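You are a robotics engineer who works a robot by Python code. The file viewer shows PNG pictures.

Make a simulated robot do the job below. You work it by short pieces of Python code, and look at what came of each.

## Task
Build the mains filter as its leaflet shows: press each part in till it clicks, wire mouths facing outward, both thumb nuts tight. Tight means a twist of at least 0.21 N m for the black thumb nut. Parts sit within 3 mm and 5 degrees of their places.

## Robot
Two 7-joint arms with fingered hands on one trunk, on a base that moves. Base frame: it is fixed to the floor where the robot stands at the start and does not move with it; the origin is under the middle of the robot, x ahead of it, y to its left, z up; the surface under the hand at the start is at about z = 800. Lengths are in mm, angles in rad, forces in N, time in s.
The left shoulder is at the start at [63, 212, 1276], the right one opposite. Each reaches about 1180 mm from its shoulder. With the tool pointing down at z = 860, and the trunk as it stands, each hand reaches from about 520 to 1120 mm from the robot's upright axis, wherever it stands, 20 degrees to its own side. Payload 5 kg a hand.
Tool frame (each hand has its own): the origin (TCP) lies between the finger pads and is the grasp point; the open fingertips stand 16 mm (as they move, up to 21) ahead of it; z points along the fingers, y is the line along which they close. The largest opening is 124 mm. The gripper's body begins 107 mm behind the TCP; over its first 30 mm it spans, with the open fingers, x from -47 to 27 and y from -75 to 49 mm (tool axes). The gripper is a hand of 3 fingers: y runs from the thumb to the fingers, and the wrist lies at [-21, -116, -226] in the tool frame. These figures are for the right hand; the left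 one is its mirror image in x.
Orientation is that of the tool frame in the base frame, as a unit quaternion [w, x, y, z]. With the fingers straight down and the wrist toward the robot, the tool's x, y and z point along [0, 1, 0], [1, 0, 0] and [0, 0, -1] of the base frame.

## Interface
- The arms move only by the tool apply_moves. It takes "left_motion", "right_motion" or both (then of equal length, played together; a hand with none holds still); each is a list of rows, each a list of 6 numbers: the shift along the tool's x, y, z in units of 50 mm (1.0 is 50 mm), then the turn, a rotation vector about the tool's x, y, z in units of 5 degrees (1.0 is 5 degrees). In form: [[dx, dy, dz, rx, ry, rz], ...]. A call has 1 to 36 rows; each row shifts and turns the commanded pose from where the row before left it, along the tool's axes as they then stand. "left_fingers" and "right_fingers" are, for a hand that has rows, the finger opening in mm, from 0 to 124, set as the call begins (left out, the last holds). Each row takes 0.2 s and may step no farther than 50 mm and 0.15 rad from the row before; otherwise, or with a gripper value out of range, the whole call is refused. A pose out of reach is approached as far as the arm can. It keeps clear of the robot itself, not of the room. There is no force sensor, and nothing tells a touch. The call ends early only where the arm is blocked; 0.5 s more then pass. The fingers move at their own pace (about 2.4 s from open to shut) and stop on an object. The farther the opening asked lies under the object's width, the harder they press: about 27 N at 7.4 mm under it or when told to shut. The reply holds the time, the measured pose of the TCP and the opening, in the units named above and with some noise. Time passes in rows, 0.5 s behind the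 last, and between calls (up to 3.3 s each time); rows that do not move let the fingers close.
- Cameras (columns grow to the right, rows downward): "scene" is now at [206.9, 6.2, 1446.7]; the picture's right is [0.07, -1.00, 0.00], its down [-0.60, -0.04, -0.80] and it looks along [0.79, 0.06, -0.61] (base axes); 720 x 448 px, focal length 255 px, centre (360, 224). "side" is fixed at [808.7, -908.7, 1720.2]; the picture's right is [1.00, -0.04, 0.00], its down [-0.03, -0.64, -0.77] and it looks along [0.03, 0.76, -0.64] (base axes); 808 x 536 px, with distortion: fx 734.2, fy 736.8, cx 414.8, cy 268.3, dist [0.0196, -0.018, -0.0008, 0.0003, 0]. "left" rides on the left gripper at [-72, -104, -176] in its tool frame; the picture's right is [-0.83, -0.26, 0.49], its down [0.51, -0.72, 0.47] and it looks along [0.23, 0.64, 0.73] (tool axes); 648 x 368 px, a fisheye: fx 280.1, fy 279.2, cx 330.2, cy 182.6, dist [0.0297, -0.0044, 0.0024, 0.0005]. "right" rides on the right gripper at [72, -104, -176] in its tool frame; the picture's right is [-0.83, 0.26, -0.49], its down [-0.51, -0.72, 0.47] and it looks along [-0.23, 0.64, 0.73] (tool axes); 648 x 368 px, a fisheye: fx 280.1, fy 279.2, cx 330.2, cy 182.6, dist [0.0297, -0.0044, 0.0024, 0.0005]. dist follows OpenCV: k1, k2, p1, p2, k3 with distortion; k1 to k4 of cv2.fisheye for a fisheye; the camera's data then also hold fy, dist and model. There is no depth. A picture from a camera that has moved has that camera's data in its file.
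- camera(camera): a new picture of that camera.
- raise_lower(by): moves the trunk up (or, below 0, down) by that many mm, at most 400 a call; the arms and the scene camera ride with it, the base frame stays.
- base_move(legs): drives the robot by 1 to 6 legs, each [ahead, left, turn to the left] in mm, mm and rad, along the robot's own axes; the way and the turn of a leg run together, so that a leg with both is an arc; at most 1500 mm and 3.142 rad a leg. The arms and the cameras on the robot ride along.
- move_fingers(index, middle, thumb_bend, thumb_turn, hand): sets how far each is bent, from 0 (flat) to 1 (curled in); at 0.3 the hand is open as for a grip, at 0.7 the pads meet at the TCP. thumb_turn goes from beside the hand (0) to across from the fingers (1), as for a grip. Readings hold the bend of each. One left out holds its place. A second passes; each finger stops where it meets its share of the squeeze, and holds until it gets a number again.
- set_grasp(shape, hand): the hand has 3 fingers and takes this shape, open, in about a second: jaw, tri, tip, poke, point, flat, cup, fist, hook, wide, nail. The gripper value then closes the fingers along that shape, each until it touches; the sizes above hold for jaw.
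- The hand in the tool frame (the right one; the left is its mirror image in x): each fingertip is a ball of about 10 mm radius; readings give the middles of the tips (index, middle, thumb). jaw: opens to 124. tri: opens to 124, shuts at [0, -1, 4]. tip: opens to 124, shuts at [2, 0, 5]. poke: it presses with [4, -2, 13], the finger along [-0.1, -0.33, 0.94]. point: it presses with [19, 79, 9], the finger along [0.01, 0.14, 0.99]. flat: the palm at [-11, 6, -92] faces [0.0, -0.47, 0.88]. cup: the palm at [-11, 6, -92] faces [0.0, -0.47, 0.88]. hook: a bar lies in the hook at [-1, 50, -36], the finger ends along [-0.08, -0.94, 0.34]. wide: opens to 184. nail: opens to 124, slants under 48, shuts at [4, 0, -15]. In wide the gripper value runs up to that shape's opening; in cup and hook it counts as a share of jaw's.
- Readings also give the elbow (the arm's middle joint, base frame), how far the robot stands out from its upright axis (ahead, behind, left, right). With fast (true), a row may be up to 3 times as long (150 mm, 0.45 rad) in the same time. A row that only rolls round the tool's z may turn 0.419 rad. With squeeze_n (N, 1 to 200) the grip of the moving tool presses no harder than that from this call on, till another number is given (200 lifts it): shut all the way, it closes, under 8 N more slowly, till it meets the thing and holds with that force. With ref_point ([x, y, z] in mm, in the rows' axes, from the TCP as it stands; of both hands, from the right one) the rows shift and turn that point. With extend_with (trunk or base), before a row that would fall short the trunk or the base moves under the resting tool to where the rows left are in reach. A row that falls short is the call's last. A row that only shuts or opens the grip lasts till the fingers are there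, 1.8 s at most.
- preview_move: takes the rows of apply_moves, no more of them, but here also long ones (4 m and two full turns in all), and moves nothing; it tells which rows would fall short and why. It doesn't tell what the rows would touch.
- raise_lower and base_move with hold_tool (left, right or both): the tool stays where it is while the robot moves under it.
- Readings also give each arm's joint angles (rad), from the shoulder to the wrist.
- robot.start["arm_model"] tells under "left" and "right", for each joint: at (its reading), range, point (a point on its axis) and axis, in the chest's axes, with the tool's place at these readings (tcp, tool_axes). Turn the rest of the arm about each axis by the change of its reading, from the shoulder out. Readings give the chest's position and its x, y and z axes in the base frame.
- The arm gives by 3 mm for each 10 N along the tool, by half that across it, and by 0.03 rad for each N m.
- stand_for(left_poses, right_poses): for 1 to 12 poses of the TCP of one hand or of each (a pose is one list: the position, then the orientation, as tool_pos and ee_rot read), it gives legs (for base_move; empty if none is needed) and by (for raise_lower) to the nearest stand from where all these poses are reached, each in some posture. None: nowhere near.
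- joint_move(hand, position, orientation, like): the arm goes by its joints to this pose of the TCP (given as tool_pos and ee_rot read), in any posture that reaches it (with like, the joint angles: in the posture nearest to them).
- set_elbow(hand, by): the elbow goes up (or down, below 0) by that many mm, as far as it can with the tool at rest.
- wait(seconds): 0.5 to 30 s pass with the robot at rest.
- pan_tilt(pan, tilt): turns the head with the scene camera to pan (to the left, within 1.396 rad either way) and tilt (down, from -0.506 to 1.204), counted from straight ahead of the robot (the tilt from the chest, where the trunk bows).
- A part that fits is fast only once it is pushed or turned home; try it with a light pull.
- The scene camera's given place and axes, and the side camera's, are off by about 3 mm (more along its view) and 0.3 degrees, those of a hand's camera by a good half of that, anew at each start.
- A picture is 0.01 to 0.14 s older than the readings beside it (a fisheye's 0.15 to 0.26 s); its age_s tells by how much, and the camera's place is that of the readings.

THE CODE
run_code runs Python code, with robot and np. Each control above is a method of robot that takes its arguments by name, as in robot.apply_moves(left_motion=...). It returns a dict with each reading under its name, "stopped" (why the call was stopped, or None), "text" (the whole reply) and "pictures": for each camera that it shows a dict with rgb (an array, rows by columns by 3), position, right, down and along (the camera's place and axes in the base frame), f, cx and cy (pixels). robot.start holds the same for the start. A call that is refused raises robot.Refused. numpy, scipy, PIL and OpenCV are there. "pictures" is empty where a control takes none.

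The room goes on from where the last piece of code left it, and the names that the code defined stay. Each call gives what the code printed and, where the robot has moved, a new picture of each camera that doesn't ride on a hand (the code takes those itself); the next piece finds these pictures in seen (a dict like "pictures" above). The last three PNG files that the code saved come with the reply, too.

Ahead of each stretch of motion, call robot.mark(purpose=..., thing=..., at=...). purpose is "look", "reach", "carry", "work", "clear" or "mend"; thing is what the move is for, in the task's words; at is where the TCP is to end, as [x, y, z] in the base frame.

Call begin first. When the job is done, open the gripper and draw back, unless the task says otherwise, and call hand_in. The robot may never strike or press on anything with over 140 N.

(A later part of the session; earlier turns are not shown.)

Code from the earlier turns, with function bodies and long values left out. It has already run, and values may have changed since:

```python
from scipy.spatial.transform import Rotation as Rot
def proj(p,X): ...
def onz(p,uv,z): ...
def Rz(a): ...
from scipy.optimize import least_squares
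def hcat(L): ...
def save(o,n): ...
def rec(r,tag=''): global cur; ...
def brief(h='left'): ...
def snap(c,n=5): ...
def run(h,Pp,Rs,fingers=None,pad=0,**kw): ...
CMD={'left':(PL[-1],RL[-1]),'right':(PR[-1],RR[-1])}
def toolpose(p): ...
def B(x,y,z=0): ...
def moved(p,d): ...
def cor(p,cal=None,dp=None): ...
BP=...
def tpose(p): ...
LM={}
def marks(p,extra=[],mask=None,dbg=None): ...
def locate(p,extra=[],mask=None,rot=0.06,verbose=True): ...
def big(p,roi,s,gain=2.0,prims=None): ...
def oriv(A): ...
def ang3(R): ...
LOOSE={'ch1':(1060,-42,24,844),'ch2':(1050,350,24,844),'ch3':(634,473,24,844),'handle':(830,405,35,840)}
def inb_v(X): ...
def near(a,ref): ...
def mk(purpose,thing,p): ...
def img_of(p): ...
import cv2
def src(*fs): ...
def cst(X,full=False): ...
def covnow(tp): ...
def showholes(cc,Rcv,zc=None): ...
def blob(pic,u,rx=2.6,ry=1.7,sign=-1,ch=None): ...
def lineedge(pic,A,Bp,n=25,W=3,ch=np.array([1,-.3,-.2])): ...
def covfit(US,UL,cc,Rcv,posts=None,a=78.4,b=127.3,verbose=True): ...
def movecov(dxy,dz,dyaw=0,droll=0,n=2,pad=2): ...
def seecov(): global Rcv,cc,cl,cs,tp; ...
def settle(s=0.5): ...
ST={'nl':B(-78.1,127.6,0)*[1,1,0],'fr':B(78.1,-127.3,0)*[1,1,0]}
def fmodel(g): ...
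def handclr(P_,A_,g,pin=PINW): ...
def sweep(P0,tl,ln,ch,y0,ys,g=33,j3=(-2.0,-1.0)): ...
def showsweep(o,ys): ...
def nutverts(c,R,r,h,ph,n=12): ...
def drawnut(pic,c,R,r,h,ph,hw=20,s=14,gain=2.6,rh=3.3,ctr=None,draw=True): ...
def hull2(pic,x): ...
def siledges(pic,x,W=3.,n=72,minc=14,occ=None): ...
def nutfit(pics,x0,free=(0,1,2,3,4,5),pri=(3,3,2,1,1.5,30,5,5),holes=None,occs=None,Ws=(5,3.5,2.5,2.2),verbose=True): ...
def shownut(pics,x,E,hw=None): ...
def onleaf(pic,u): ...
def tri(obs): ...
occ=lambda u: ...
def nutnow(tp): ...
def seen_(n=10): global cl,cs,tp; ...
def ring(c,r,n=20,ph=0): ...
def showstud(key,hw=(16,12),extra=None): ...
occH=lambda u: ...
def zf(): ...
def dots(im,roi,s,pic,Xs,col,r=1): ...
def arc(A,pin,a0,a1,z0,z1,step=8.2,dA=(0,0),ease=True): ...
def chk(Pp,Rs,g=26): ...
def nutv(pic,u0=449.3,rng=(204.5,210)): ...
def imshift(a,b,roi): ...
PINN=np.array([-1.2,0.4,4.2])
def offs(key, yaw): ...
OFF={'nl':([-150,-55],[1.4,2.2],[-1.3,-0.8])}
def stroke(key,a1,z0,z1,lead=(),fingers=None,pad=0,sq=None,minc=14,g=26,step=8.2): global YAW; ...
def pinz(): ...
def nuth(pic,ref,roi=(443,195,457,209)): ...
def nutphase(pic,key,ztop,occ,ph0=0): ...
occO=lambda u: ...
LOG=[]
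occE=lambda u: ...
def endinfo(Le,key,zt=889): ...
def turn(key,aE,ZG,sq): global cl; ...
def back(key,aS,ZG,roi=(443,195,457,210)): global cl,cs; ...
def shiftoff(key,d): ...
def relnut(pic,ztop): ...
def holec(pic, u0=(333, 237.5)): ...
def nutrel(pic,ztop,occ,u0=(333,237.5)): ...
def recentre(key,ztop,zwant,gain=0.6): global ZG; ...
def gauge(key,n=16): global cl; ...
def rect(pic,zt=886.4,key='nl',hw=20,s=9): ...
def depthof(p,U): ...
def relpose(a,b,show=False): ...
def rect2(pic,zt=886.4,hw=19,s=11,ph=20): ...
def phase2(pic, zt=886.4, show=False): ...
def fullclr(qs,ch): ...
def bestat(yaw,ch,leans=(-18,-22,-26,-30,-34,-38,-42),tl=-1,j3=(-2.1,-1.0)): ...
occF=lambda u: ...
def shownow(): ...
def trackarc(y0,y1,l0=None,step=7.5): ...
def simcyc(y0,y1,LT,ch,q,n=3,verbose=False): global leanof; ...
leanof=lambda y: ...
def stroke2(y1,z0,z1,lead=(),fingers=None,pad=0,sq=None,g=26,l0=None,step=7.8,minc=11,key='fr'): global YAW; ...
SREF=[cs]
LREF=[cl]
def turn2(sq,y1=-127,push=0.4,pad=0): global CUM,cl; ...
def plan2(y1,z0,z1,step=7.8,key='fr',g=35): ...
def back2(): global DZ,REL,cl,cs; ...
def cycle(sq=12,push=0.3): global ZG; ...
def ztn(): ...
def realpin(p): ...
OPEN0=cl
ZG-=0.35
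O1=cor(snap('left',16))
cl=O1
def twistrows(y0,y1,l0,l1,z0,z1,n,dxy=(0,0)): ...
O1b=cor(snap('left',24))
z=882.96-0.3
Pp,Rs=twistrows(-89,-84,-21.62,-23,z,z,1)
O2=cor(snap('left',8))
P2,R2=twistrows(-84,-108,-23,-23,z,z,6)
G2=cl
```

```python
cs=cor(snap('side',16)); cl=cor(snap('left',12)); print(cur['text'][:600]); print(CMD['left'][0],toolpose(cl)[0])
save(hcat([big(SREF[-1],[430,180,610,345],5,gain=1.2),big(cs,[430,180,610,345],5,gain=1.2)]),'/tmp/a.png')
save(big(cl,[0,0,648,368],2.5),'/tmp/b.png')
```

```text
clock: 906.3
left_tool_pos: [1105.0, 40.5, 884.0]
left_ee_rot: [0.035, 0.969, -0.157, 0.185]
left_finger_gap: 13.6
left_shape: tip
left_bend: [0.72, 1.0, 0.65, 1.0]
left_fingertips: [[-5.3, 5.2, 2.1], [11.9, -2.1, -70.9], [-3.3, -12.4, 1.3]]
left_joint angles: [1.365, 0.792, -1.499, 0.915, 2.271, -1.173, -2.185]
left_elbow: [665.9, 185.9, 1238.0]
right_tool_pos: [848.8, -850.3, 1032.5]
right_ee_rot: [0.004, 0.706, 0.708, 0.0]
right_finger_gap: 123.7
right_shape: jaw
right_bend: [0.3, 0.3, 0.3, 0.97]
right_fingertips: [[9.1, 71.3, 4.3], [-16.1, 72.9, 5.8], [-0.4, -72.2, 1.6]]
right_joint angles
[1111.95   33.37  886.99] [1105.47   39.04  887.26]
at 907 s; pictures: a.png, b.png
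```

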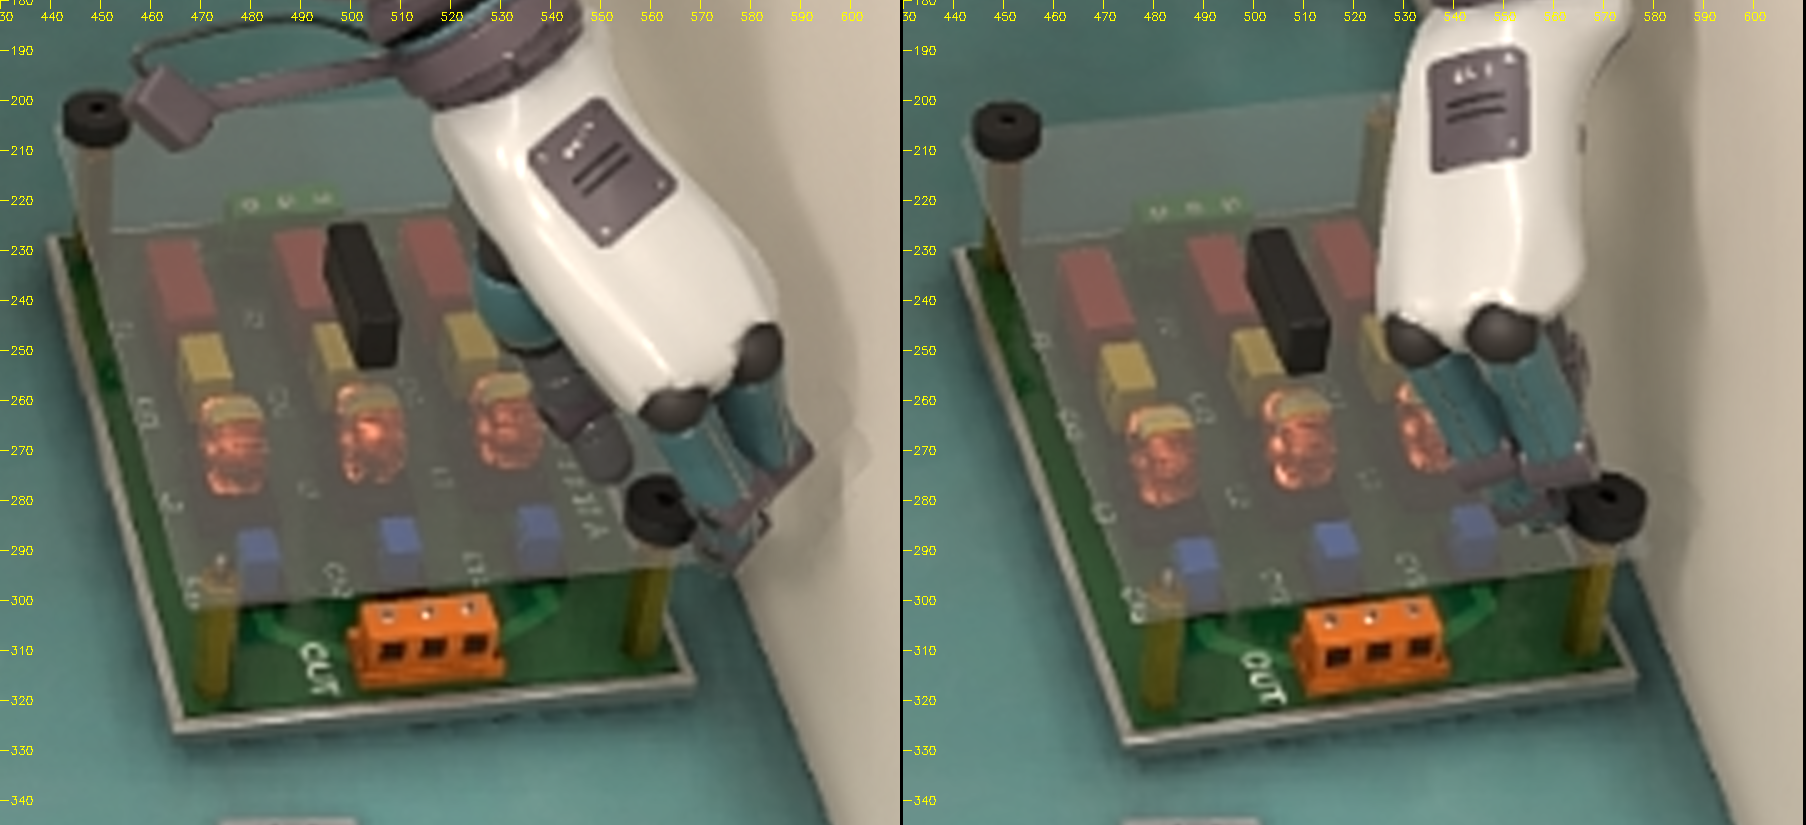

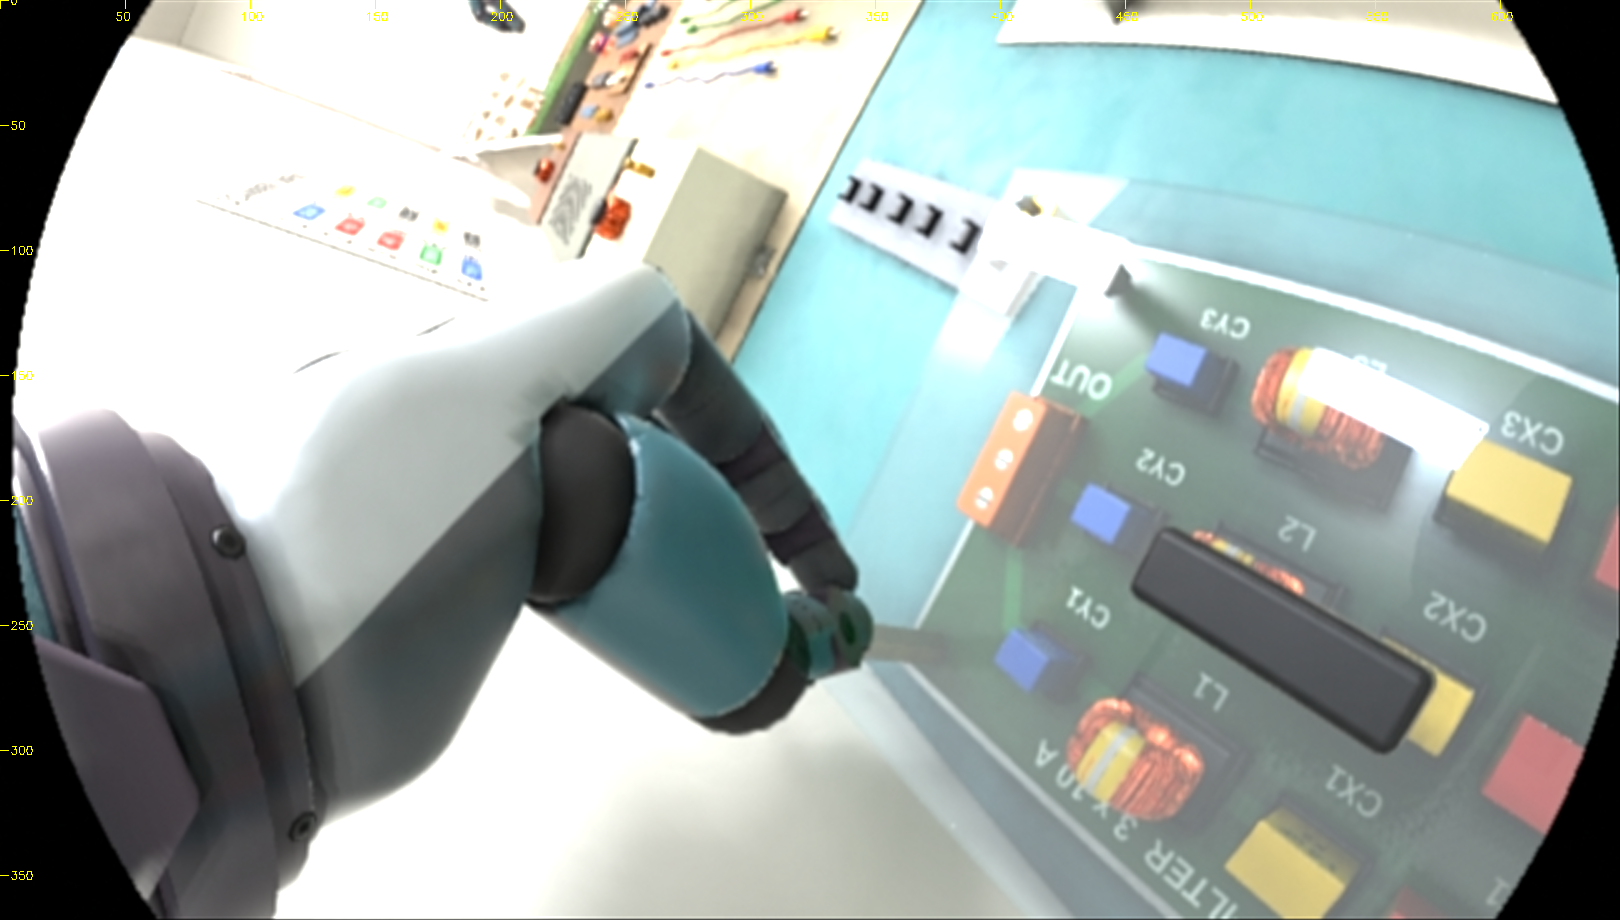

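```python
def nutside(p,u0,z=886.4):
    return onz(p,np.array([blob(p,u0,2.6,1.7)]),z)[0]
a0=nutside(SREF[-1],(563,279.5)); a1=nutside(cs,(571,279)); b0=nutside(SREF[-1],(449.5,202)); b1=nutside(cs,(451,204))
print(a0,a1,a1-a0,b0,b1,b1-b0)
ang=lambda v:np.degrees(np.arctan2(v[1],v[0])); print('rot',ang(a1-b1)-ang(a0-b0),np.linalg.norm(a1-b1),np.linalg.norm(a0-b0))
N=ST['fr'][:2]+(a1-a0)[:2]; t,R=toolpose(cl); T=np.array(cur['left_fingertips'])
for k in (0,2): b=t+R@T[k]; print(b,b[:2]-N,np.linalg.norm(b[:2]-N))
print(N,np.array(cur['left_tool_pos']))
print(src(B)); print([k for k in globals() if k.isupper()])
```

```text
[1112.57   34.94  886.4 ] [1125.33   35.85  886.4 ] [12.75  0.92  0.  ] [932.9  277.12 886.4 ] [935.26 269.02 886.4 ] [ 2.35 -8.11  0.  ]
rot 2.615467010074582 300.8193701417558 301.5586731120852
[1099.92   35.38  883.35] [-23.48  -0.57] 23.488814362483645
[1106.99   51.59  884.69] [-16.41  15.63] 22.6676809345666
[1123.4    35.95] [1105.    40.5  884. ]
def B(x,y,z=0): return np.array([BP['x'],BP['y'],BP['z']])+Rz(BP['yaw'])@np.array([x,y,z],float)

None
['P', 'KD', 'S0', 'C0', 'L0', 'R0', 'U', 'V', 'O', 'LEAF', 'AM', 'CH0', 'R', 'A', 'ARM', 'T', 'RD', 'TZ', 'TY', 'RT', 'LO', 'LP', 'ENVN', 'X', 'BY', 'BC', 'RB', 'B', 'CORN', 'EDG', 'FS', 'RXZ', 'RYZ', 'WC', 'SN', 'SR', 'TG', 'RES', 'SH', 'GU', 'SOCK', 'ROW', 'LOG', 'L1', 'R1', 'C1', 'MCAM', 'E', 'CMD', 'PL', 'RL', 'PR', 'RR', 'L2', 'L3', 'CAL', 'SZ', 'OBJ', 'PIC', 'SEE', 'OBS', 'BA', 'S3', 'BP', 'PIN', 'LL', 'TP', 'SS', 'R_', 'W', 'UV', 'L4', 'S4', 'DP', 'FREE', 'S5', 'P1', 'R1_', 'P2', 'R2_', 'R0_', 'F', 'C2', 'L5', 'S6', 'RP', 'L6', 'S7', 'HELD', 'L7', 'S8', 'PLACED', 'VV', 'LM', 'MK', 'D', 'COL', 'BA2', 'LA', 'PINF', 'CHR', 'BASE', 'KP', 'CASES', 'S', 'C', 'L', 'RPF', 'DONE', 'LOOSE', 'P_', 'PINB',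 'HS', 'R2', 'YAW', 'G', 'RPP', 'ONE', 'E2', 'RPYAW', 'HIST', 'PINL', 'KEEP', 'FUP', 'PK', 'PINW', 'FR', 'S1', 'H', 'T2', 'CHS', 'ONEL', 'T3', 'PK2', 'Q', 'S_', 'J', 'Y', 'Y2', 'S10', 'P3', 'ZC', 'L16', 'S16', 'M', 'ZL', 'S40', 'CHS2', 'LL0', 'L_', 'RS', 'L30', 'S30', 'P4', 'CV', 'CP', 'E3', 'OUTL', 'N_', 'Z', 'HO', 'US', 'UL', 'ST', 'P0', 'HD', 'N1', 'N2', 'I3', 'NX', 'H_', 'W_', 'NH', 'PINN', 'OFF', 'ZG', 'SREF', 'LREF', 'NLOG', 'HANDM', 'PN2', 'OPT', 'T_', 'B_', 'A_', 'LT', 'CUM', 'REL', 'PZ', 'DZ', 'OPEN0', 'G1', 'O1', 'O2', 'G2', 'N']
at 907 s; pictures: none, as the robot has not moved
```

```python
Gs=cl
p,R=CMD['left']; d=np.array([-8.8,6.0,1.0])
mk('mend','thumb nut',[1102.5,40.5,889])
run('left',[p+d*0.5,p+d],[R,R],None,0); brief()
cl=cor(snap('left',12)); cs2=cor(snap('side',16)); print(relpose(Gs,cl)); print(np.array(cur['left_fingertips']))
a2=nutside(cs2,(571,279)); b2=nutside(cs2,(451,204)); print(a2-a0,b2-b0,'rot',ang(a2-b2)-ang(a0-b0))
save(hcat([big(cs,[530,240,600,325],11,gain=1.3),big(cs2,[530,240,600,325],11,gain=1.3)]),'/tmp/a.png')
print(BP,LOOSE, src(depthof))
```

```text
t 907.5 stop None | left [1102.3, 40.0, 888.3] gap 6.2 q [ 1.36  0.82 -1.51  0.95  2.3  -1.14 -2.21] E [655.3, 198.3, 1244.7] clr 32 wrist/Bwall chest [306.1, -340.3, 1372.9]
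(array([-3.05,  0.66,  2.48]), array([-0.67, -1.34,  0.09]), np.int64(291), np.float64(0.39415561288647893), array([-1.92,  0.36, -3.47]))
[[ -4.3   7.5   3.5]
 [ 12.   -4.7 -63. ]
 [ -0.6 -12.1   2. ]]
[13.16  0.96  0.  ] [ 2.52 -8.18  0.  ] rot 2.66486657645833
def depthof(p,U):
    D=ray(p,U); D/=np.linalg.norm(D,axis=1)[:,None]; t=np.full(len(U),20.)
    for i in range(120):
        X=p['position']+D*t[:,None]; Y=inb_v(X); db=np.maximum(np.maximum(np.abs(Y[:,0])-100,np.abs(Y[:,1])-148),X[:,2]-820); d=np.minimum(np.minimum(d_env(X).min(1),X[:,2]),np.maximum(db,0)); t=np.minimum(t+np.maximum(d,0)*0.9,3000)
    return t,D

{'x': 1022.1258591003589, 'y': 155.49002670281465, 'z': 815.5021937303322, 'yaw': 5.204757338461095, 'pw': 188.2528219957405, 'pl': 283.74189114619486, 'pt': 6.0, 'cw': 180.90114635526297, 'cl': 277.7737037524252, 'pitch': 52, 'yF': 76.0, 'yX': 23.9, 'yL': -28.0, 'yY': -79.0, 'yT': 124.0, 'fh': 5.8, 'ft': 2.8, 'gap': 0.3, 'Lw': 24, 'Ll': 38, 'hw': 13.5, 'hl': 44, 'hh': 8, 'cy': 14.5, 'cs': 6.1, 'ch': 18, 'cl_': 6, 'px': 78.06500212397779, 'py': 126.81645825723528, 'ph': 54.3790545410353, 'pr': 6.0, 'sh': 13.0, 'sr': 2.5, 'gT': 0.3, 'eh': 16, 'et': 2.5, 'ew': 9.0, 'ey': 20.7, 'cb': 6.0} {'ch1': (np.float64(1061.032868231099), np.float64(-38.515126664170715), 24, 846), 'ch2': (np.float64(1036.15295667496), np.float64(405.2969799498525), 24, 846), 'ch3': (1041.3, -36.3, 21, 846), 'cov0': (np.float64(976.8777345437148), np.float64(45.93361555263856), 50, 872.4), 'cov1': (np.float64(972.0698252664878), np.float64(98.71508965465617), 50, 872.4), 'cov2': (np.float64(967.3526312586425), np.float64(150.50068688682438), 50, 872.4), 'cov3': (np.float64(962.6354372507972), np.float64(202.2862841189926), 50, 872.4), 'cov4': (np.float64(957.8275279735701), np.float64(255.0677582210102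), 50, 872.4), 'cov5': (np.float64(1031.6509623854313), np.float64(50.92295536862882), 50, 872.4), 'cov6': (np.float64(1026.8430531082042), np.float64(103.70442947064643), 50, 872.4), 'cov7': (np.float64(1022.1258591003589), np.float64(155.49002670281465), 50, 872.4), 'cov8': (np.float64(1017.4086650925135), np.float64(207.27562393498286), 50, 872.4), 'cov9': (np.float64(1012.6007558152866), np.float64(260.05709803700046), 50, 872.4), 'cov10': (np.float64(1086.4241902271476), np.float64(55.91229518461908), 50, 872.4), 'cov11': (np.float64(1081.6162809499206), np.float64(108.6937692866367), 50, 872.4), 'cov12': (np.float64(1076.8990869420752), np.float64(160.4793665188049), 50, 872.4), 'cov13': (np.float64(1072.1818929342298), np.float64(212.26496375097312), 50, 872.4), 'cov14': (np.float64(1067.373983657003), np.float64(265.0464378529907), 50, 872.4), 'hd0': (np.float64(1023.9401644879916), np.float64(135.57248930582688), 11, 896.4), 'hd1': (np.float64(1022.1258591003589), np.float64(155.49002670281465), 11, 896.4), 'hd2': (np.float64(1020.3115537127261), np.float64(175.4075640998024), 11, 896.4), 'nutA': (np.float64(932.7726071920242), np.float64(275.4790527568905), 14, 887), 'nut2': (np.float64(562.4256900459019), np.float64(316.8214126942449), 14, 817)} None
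at 908 s; pictures: scene, side, a.png
```

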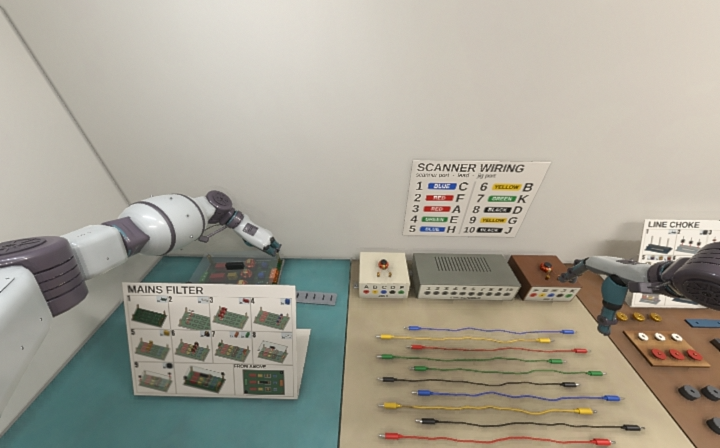

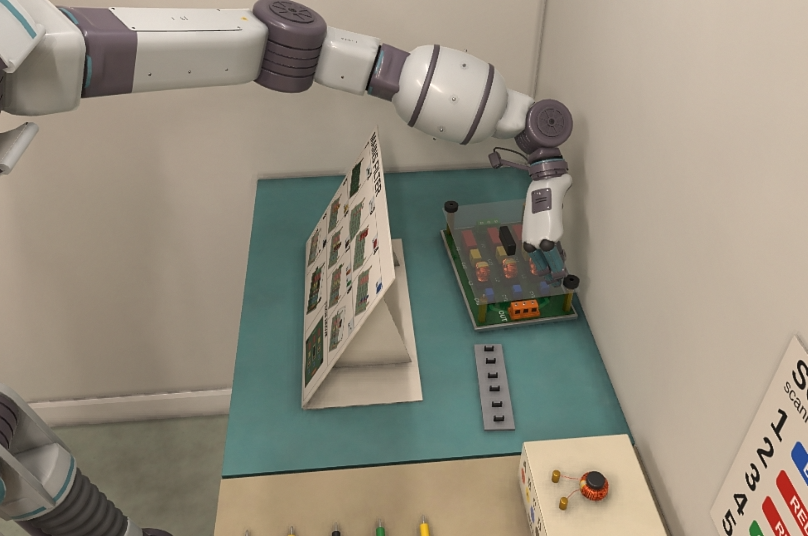

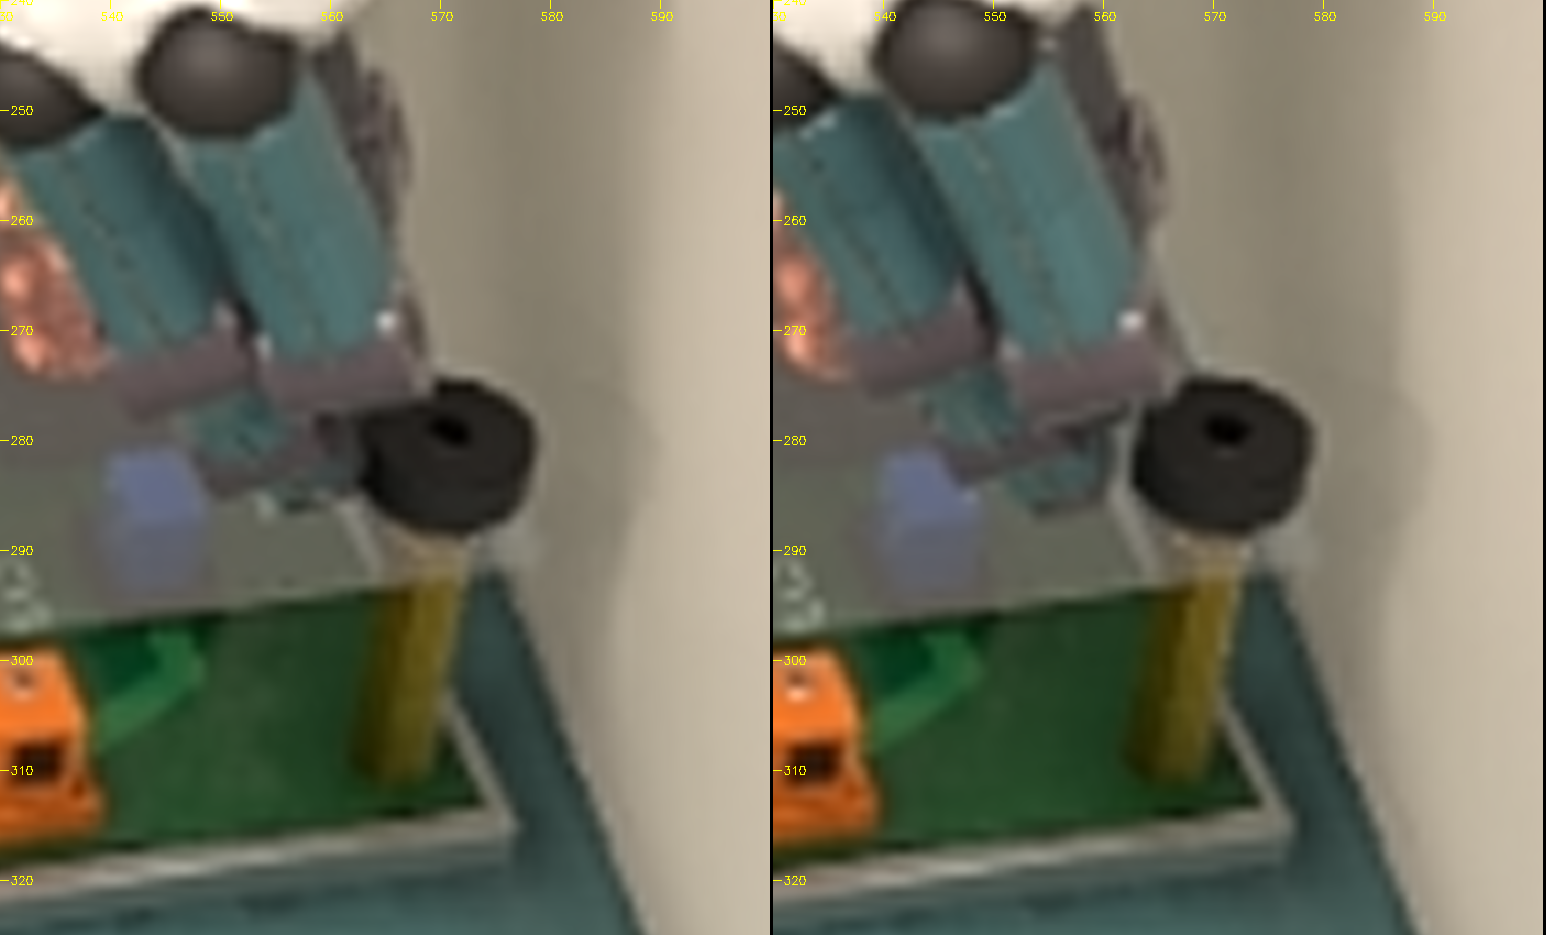

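```python
BP0=dict(BP); ST0={k:v.copy() for k,v in ST.items()}; dth=2.65; Q=Rz(dth)
newfr=ST0['fr']+[13.1,0.95,0]
mv=lambda p:newfr[:2]+Q[:2,:2]@(np.array(p[:2],float)-ST0['fr'][:2])
c=mv([BP0['x'],BP0['y']]); BP['x'],BP['y'],BP['yaw']=c[0],c[1],BP0['yaw']+dth
ST['fr']=newfr; ST['nl']=np.r_[mv(ST0['nl']),0]; print(c,c-[BP0['x'],BP0['y']],ST['nl']-ST0['nl'])
for k in list(LOOSE):
    if k.startswith(('cov','hd','nutA')): v=LOOSE[k]; LOOSE[k]=(*mv(v),v[2],v[3])
    elif k in('nut2','ch1','ch2','ch3'): LOOSE.pop(k)
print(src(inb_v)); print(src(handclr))
cl=cor(snap('left',12)); t,R=toolpose(cl); print('reading',t,cur['left_tool_pos'],'cmd',CMD['left'][0])
LLr=cl['raw']; print(locate(LLr)); tp=tpose(cor(LLr)); print(tp[0],ang3(tp[1]))
```

```text
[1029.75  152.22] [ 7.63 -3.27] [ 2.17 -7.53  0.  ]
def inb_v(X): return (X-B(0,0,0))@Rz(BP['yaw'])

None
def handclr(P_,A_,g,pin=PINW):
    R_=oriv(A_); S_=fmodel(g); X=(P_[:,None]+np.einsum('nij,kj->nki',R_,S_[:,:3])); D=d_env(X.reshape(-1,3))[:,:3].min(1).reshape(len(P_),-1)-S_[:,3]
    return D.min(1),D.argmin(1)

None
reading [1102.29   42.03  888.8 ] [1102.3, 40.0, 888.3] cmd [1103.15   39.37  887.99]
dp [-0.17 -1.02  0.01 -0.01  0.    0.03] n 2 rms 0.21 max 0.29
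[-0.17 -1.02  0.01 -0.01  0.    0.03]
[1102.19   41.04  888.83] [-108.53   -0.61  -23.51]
at 908 s; pictures: none, as the robot has not moved
```

```python
OFF['fr']=([-127,-56],[0.7,0.7],[-1.4,-1.4]); z=883.4
p,R=CMD['left']; A0=p+R@PINN; A1=np.r_[ST['fr'][:2]+offs('fr',-90),z]
f=np.array([0.0,0.03,0.12,0.33,0.62,0.88,1]); g=np.array([0.04,0.14,0.3,0.5,0.72,0.9,1])
A_=np.c_[-108+26.6*g,np.full(7,-1.),np.full(7,-23.)]; Rs=list(oriv(A_)); Pp=[A0+(A1-A0)*a-R_@PINN for a,R_ in zip(f,Rs)]
for i,(p_,R_) in enumerate(zip(Pp,Rs)):
    gap=min(37,(0.2*(i+1)+0.1)*50); b=[p_-[0.7,-1.4,-1.1]+R_@np.array(v) for v in([-1.5,10+gap/2,5],[0,-11-gap/2,3.3])]
    print(gap,[round(np.linalg.norm(x[:2]-ST['fr'][:2])-23.6,1) for x in b],[round(x[2],1) for x in b])
YAW=-108; c,m=chk([p_-[0.7,-1.4,-1.1] for p_ in Pp],Rs,37); assert c>13
mk('mend','thumb nut',ST['fr']+[0,0,888]); run('left',Pp,Rs,37,1); YAW=-81.4; brief()
O3=cor(snap('left',24)); cl=O3; u=blob(O3,(330,238),3,3.6)
print(u,[nutrel(O3,zt,occO,u0=u)[:2] for zt in(886.2,886.5)],phase2(O3,886.5))
print('O2',[nutrel(O2,zt,occO,u0=blob(O2,(330,238),3,3.6))[:2] for zt in(886.2,886.5)],phase2(O2,886.5))
save(hcat([big(O2,[306,212,362,265],14,gain=1.7),big(O3,[306,212,362,265],14,gain=1.7)]),'/tmp/a.png')
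```

```text
15.000000000000002 [np.float64(5.0), np.float64(2.9)] [np.float64(884.2), np.float64(885.7)]
25.0 [np.float64(7.5), np.float64(6.7)] [np.float64(884.3), np.float64(885.6)]
35.0 [np.float64(9.0), np.float64(10.8)] [np.float64(884.3), np.float64(885.5)]
37 [np.float64(6.4), np.float64(10.7)] [np.float64(884.3), np.float64(885.4)]
37 [np.float64(3.9), np.float64(8.9)] [np.float64(884.2), np.float64(885.4)]
37 [np.float64(3.9), np.float64(7.1)] [np.float64(884.2), np.float64(885.3)]
37 [np.float64(4.5), np.float64(6.3)] [np.float64(884.1), np.float64(885.3)]
rows 7 clr 20 pip/Bwall fingers 20 margin 0.56 [ 1.39  0.9  -1.6   1.16  2.2  -0.71 -1.71]
t 909.4 stop None | left [1123.1, 37.3, 888.2] gap 36.4 q [ 1.39  0.9  -1.59  1.18  2.19 -0.7  -1.71] E [631.3, 228.3, 1257.8] clr 21 pip/Bwall chest [307.4, -340.9, 1372.1]
[328.18 240.02] [(array([ -2.4 ,  -0.92, 884.31]), np.float64(5.856116324690313)), (array([ -2.08,  -1.1 , 884.31]), np.float64(7.108969487021224))] (np.float64(6.5), np.float64(0.12), np.float64(0.13))
O2 [(array([  1.02,  -1.06, 883.94]), np.float64(6.297911526342674)), (array([  1.3 ,  -1.26, 883.94]), np.float64(6.7080548549766705))] (np.float64(6.2), np.float64(0.15), np.float64(0.13))
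at 909 s; pictures: scene, side, a.png
```

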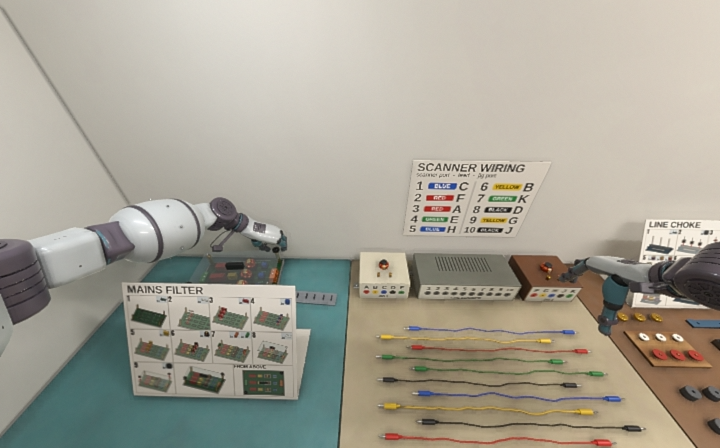

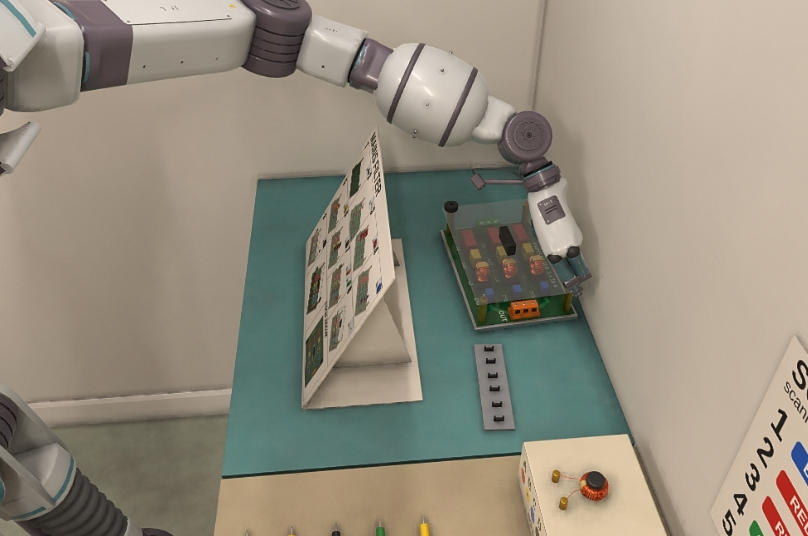

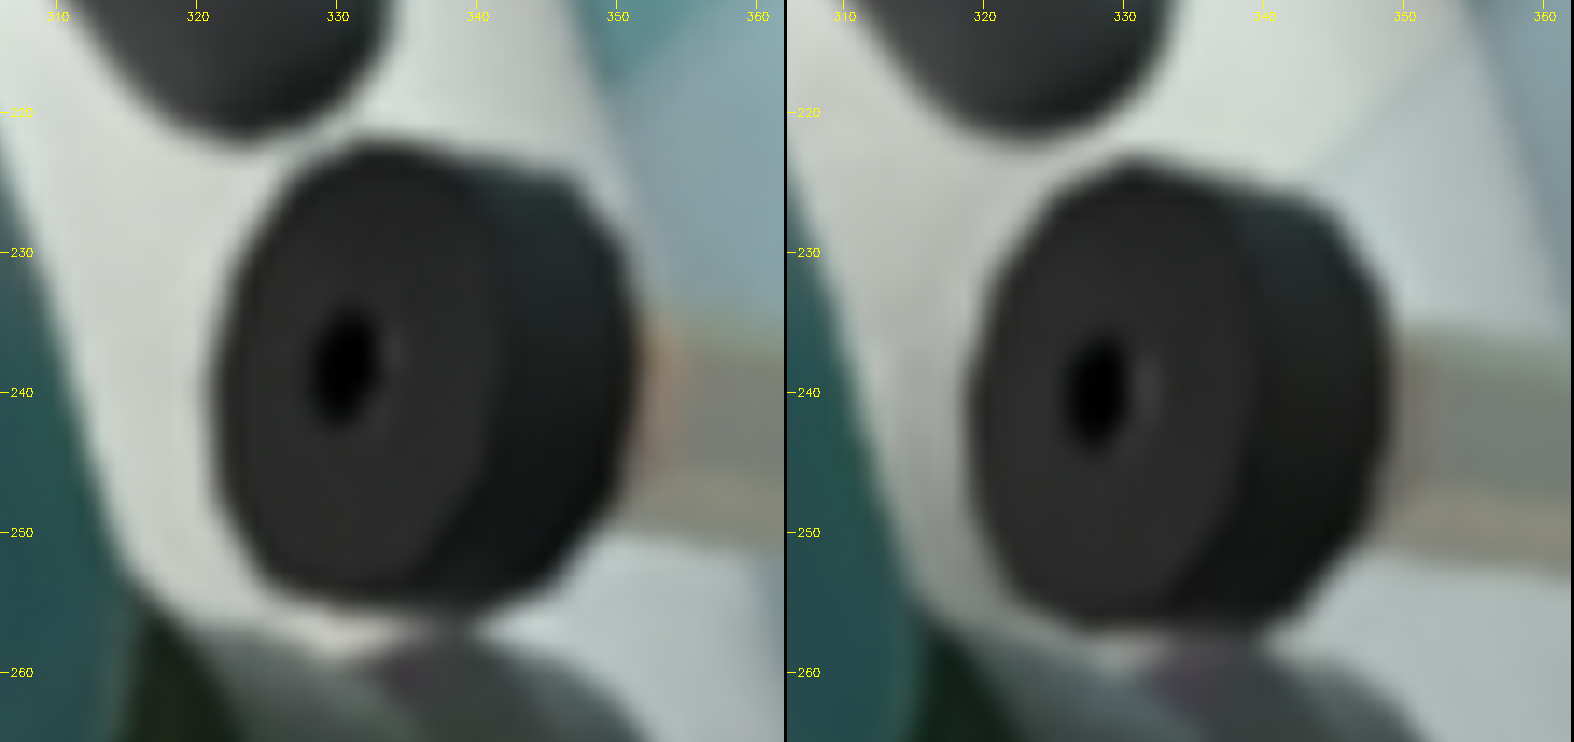

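```python
BP1=dict(BP)
def located(p,bp,st):
    BP.update(bp); raw=dict(p['raw']); raw.pop('dp',None); x=locate(raw); q=cor(raw); t,R=tpose(q); BP.update(BP1)
    return (t+R@PINN-st).round(2),ang3(R).round(1),q
for nme,p,bp,st in(('O1',O1b,BP0,ST0['fr']),('O2',O2,BP0,ST0['fr']),('OPEN0',OPEN0,BP0,ST0['fr']),('O3',O3,BP1,ST['fr'])):
    try:
        a,b,q=located(p,bp,st); u=blob(p,(329,239),3,3.6)
        x,E=nutfit([q],np.r_[st[:2],881.5,13.65,9.8,7,0,0],free=(0,1,5),occs=[occO],pri=(3,3,1,1,1,60,1,1),Ws=(5,3.5,2.5),verbose=False)
        x2,E=nutfit([q],np.r_[st[:2],881.5,13.65,9.8,7,0,0],free=(0,1,2,5),occs=[occO],pri=(3,3,3,1,1,60,1,1),Ws=(5,3.5,2.5),verbose=False)
        print(nme,'pin',a,b,'nut',(x[:2]-st[:2]).round(2),round(x[5],1),'free z',(x2[:3]-st).round(2),round(x2[5],1))
    except Exception as e: print(nme,e)
save(big(O3,[0,0,648,368],2.5,gain=1.0),'/tmp/b.png')
```

```text
dp [ 0.03  0.55 -0.23  0.04  0.02  0.1 ] n 7 rms 0.35 max 0.68
O1 pin [  0.35   0.24 884.64] [-89.4  -1.  -22. ] nut [0.82 0.18] 7.9 free z [  0.81   0.19 881.5 ] 7.8
dp [-0.05 -0.08  0.61  0.01  0.01  0.18] n 6 rms 0.22 max 0.46
O2 pin [  0.92   0.14 884.53] [-84.3  -0.9 -23.3] nut [0.27 0.89] 37.1 free z [  1.44   0.1  880.34] 35.1
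dp [ 1.83  0.58 -0.4   0.02 -0.03  0.03] n 4 rms 0.40 max 0.79
OPEN0 pin [  0.27   1.55 883.94] [-56.3  -0.9 -19.5] nut [0.18 0.59] 9.0 free z [  1.15   0.43 880.63] 9.2
too few landmarks []
O3 pin [ -0.89  -0.26 884.31] [-81.6  -0.7 -23.5] nut [1.29 0.77] 7.1 free z [  1.94   0.34 880.89] 7.1
at 909 s; pictures: b.png
```

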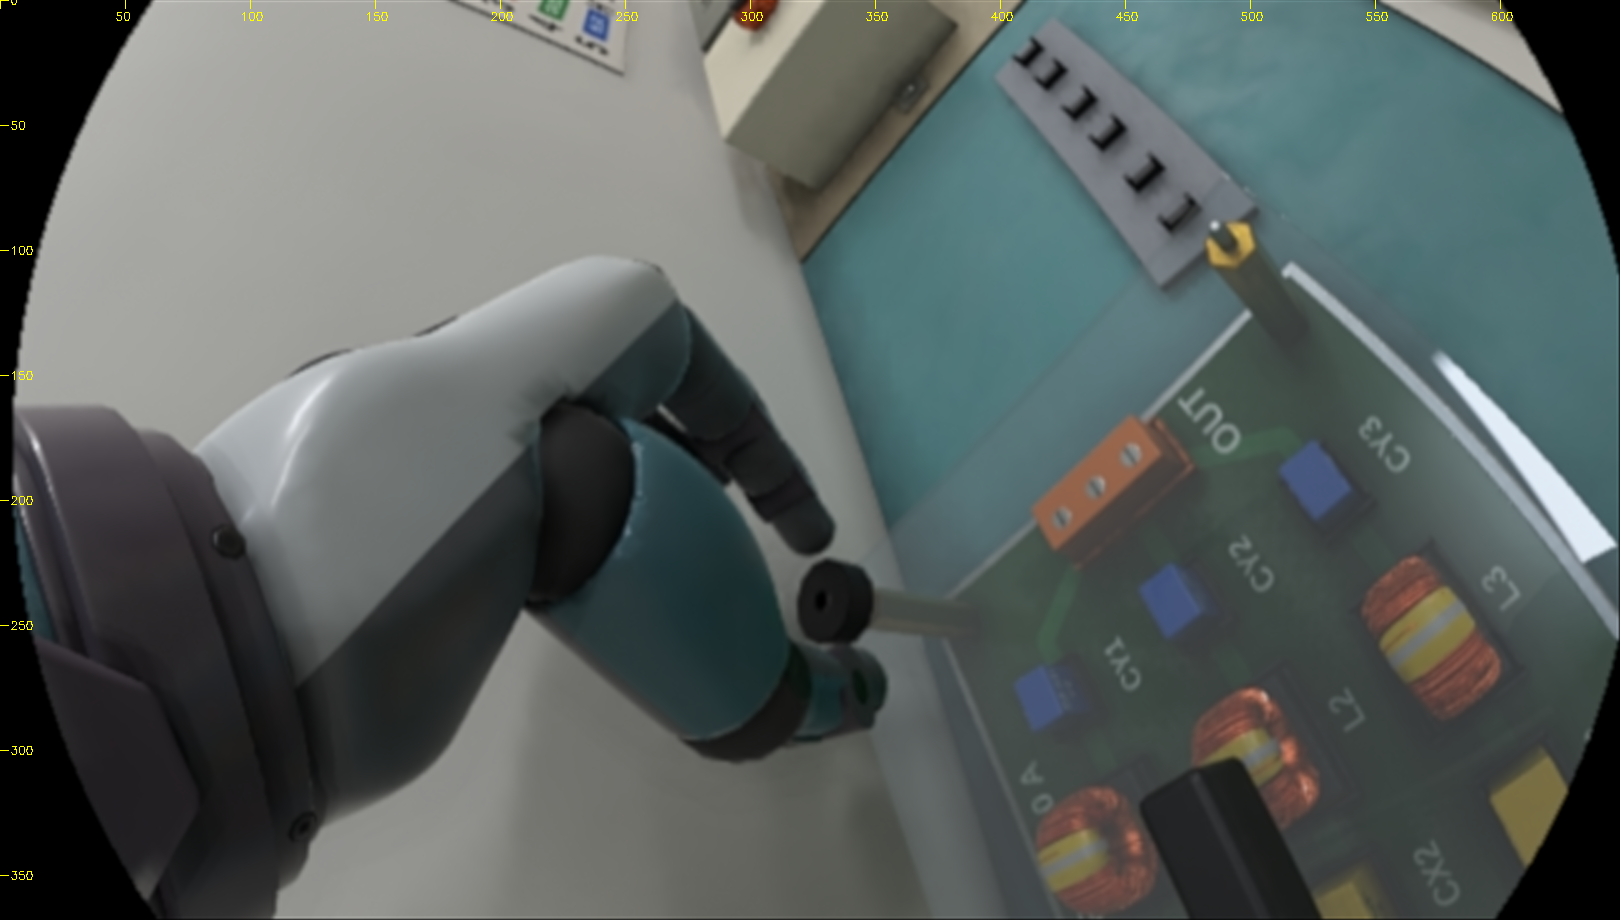

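```python
O3=cor(snap('left',24)); cl=O3
def relboard(a_loc,b):
    # a_loc: located picture in the old board pose; returns b's tool pose against the new board pose
    g=lambda p:np.clip(img_of(p).astype(np.float32)@np.float32([.3,.59,.11]),0,255)
    def nrm(x): x=np.log(x+12); x=x-cv2.GaussianBlur(x,(0,0),6); return np.clip(128+x*200,0,255).astype(np.uint8)
    A,Bm=nrm(g(a_loc)),nrm(g(b)); m=np.zeros(A.shape,np.uint8); cv2.fillPoly(m,[np.array([[385,240],[515,115],[630,240],[600,360],[420,360]])],255)
    U=cv2.goodFeaturesToTrack(A,300,0.01,5,mask=m).reshape(-1,2); X=onz(a_loc,U.astype(float),825.); X=np.array([np.r_[mv(x),x[2]] for x in X])
    b=cor(b['raw'],dp=np.zeros(6)); V0=proj(b,X).astype(np.float32); V,st,er=cv2.calcOpticalFlowPyrLK(A,Bm,U,V0.copy(),winSize=(13,13),maxLevel=1,flags=cv2.OPTFLOW_USE_INITIAL_FLOW,criteria=(3,50,0.001)); ok=(st.ravel()==1)&(er.ravel()<14)
    s=least_squares(lambda d:np.r_[(proj(moved(b,d),X[ok])-V[ok]).ravel(),d[3:]*0.3],np.zeros(6),loss='cauchy',f_scale=0.15,x_scale=[1,1,1,.1,.1,.1])
    tb,Rb=toolpose(b); Q=Rot.from_rotvec(np.radians(s.x[3:])).as_matrix(); tb=b['position']+s.x[:3]+Q@(tb-b['position']); Rb=Q@Rb
    return tb,Rb,moved(b,s.x),ok.sum(),np.median(np.abs(s.fun))
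_,_,q2=located(O2,BP0,ST0['fr']); _,_,q1=located(O1b,BP0,ST0['fr'])
for q in(q2,q1):
    tb,Rb,q3,n,res=relboard(q,O3); st=ST['fr']
    x,E=nutfit([q3],np.r_[st[:2],881.5,13.65,9.8,7,0,0],free=(0,1,5),occs=[occO],pri=(3,3,1,1,1,60,1,1),Ws=(5,3.5,2.5),verbose=False)
    x2,E=nutfit([q3],np.r_[st[:2],881.5,13.65,9.8,7,0,0],free=(0,1,2,5),occs=[occO],pri=(3,3,3,1,1,60,1,1),Ws=(5,3.5,2.5),verbose=False)
    print('pin',(tb+Rb@PINN-st).round(2),ang3(Rb).round(1),n,round(res,2),'nut',(x[:2]-st[:2]).round(2),round(x[5],1),(x2[:3]-st).round(2))
print(blob(O3,(329,239),3,3.6),phase2(O3,886.4),cur['left_fingertips'])
```

```text
dp [-0.05 -0.08  0.61  0.01  0.01  0.18] n 6 rms 0.22 max 0.46
dp [ 0.03  0.55 -0.23  0.04  0.02  0.1 ] n 7 rms 0.35 max 0.68
pin [ -1.6    0.44 884.44] [-83.7  -0.5 -22.4] 188 0.28 nut [0.66 1.37] 3.6 [  2.16   0.27 879.99]
pin [ -3.47   0.18 885.66] [-82.9  -0.9 -24.3] 177 0.83 nut [0.29 0.16] 4.9 [ -1.18   1.17 882.87]
[328.18 240.01] (np.float64(5.7), np.float64(0.13), np.float64(0.09)) [[-1.0, 28.4, 5.5], [12.2, -4.4, -57.0], [0.7, -29.0, 2.8]]
at 909 s; pictures: none, as the robot has not moved
```

```python
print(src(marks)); print(LM)
cs=cor(snap('side',16))
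def ov(pic,bp,roi,s):
    BP.update(bp); im=np.ascontiguousarray(big(pic,roi,s,gain=1.3)); X=np.array([B(*LM[n][:2],0) for n in LM]); dots(im,roi,s,pic,X,(255,0,0),3)
    X=np.array([B(sx*BP['px'],sy*BP['py'],h) for sx in(-1,1) for sy in(-1,1) for h in(0,BP['ph'],BP['ph']+13)]); dots(im,roi,s,pic,X,(0,255,255),3); BP.update(BP1); return im
save(hcat([ov(cor(O2['raw'],dp=np.zeros(6)),BP0,[320,70,620,368],3),ov(cor(O3['raw'],dp=np.zeros(6)),BP1,[320,70,620,368],3)]),'/tmp/a.png')
```

```text
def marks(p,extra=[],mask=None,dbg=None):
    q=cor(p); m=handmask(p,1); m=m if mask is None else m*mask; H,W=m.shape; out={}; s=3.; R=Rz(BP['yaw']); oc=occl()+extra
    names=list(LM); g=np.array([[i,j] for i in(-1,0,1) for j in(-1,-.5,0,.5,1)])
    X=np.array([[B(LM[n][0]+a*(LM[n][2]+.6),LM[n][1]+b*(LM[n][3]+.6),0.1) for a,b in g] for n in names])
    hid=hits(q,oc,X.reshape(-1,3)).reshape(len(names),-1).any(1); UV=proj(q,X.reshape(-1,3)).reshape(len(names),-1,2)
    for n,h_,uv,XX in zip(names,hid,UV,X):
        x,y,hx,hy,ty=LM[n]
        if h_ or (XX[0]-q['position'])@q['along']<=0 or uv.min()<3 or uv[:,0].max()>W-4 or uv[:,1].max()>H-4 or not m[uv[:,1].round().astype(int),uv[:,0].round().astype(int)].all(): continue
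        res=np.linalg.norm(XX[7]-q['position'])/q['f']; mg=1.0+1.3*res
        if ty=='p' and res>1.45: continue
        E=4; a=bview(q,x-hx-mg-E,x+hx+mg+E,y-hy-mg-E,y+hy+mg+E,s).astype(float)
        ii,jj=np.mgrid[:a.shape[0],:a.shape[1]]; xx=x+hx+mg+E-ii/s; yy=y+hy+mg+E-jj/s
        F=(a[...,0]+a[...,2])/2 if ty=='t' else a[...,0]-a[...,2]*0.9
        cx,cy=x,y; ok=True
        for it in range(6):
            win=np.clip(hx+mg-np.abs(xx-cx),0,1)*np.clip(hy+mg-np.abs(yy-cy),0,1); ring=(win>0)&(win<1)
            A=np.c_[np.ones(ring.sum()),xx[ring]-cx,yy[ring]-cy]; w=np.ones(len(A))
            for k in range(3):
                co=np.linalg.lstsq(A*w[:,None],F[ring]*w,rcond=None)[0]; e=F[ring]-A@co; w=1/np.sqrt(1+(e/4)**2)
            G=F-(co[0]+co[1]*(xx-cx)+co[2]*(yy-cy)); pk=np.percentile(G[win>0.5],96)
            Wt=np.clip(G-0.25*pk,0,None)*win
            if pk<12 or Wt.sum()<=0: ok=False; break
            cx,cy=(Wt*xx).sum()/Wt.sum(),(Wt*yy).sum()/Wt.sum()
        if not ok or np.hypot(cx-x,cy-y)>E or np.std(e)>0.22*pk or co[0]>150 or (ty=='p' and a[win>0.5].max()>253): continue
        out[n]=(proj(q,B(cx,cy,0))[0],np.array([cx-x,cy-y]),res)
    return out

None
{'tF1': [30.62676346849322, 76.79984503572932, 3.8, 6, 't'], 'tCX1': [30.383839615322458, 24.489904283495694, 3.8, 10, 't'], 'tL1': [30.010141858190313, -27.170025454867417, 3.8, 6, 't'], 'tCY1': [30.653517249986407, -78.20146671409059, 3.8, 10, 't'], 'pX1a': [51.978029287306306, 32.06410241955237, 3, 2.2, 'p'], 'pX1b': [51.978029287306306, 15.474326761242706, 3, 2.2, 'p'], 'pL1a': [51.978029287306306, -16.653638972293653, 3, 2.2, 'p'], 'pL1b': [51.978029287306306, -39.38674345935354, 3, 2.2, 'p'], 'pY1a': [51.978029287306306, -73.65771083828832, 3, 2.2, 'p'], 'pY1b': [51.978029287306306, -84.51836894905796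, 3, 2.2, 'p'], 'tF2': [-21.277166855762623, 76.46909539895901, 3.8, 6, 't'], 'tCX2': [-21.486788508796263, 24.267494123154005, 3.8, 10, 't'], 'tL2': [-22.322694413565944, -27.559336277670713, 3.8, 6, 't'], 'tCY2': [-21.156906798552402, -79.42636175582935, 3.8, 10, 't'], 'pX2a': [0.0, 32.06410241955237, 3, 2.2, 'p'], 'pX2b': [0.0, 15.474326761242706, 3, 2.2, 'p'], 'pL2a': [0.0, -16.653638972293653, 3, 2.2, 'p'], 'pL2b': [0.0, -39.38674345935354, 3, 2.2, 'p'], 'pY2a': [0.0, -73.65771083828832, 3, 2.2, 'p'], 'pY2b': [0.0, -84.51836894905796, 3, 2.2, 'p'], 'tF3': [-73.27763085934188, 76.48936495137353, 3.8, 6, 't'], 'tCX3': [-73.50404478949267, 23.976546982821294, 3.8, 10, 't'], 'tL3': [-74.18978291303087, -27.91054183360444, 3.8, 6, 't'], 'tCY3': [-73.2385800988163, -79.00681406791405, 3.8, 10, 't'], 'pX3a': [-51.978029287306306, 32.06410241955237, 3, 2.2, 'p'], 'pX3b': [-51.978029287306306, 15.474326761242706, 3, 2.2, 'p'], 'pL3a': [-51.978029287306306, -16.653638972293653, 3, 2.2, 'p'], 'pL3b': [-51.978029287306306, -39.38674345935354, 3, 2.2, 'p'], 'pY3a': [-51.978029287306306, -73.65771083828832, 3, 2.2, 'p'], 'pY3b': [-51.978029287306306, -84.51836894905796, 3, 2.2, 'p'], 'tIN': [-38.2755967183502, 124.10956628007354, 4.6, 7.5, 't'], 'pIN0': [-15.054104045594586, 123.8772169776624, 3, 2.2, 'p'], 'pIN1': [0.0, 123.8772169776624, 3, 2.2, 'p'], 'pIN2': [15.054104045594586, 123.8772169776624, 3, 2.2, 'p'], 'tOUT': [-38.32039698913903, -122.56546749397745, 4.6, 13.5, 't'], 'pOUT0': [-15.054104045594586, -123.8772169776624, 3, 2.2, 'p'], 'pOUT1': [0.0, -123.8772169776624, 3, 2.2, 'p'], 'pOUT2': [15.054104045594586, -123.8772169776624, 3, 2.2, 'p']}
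at 909 s; pictures: a.png
```

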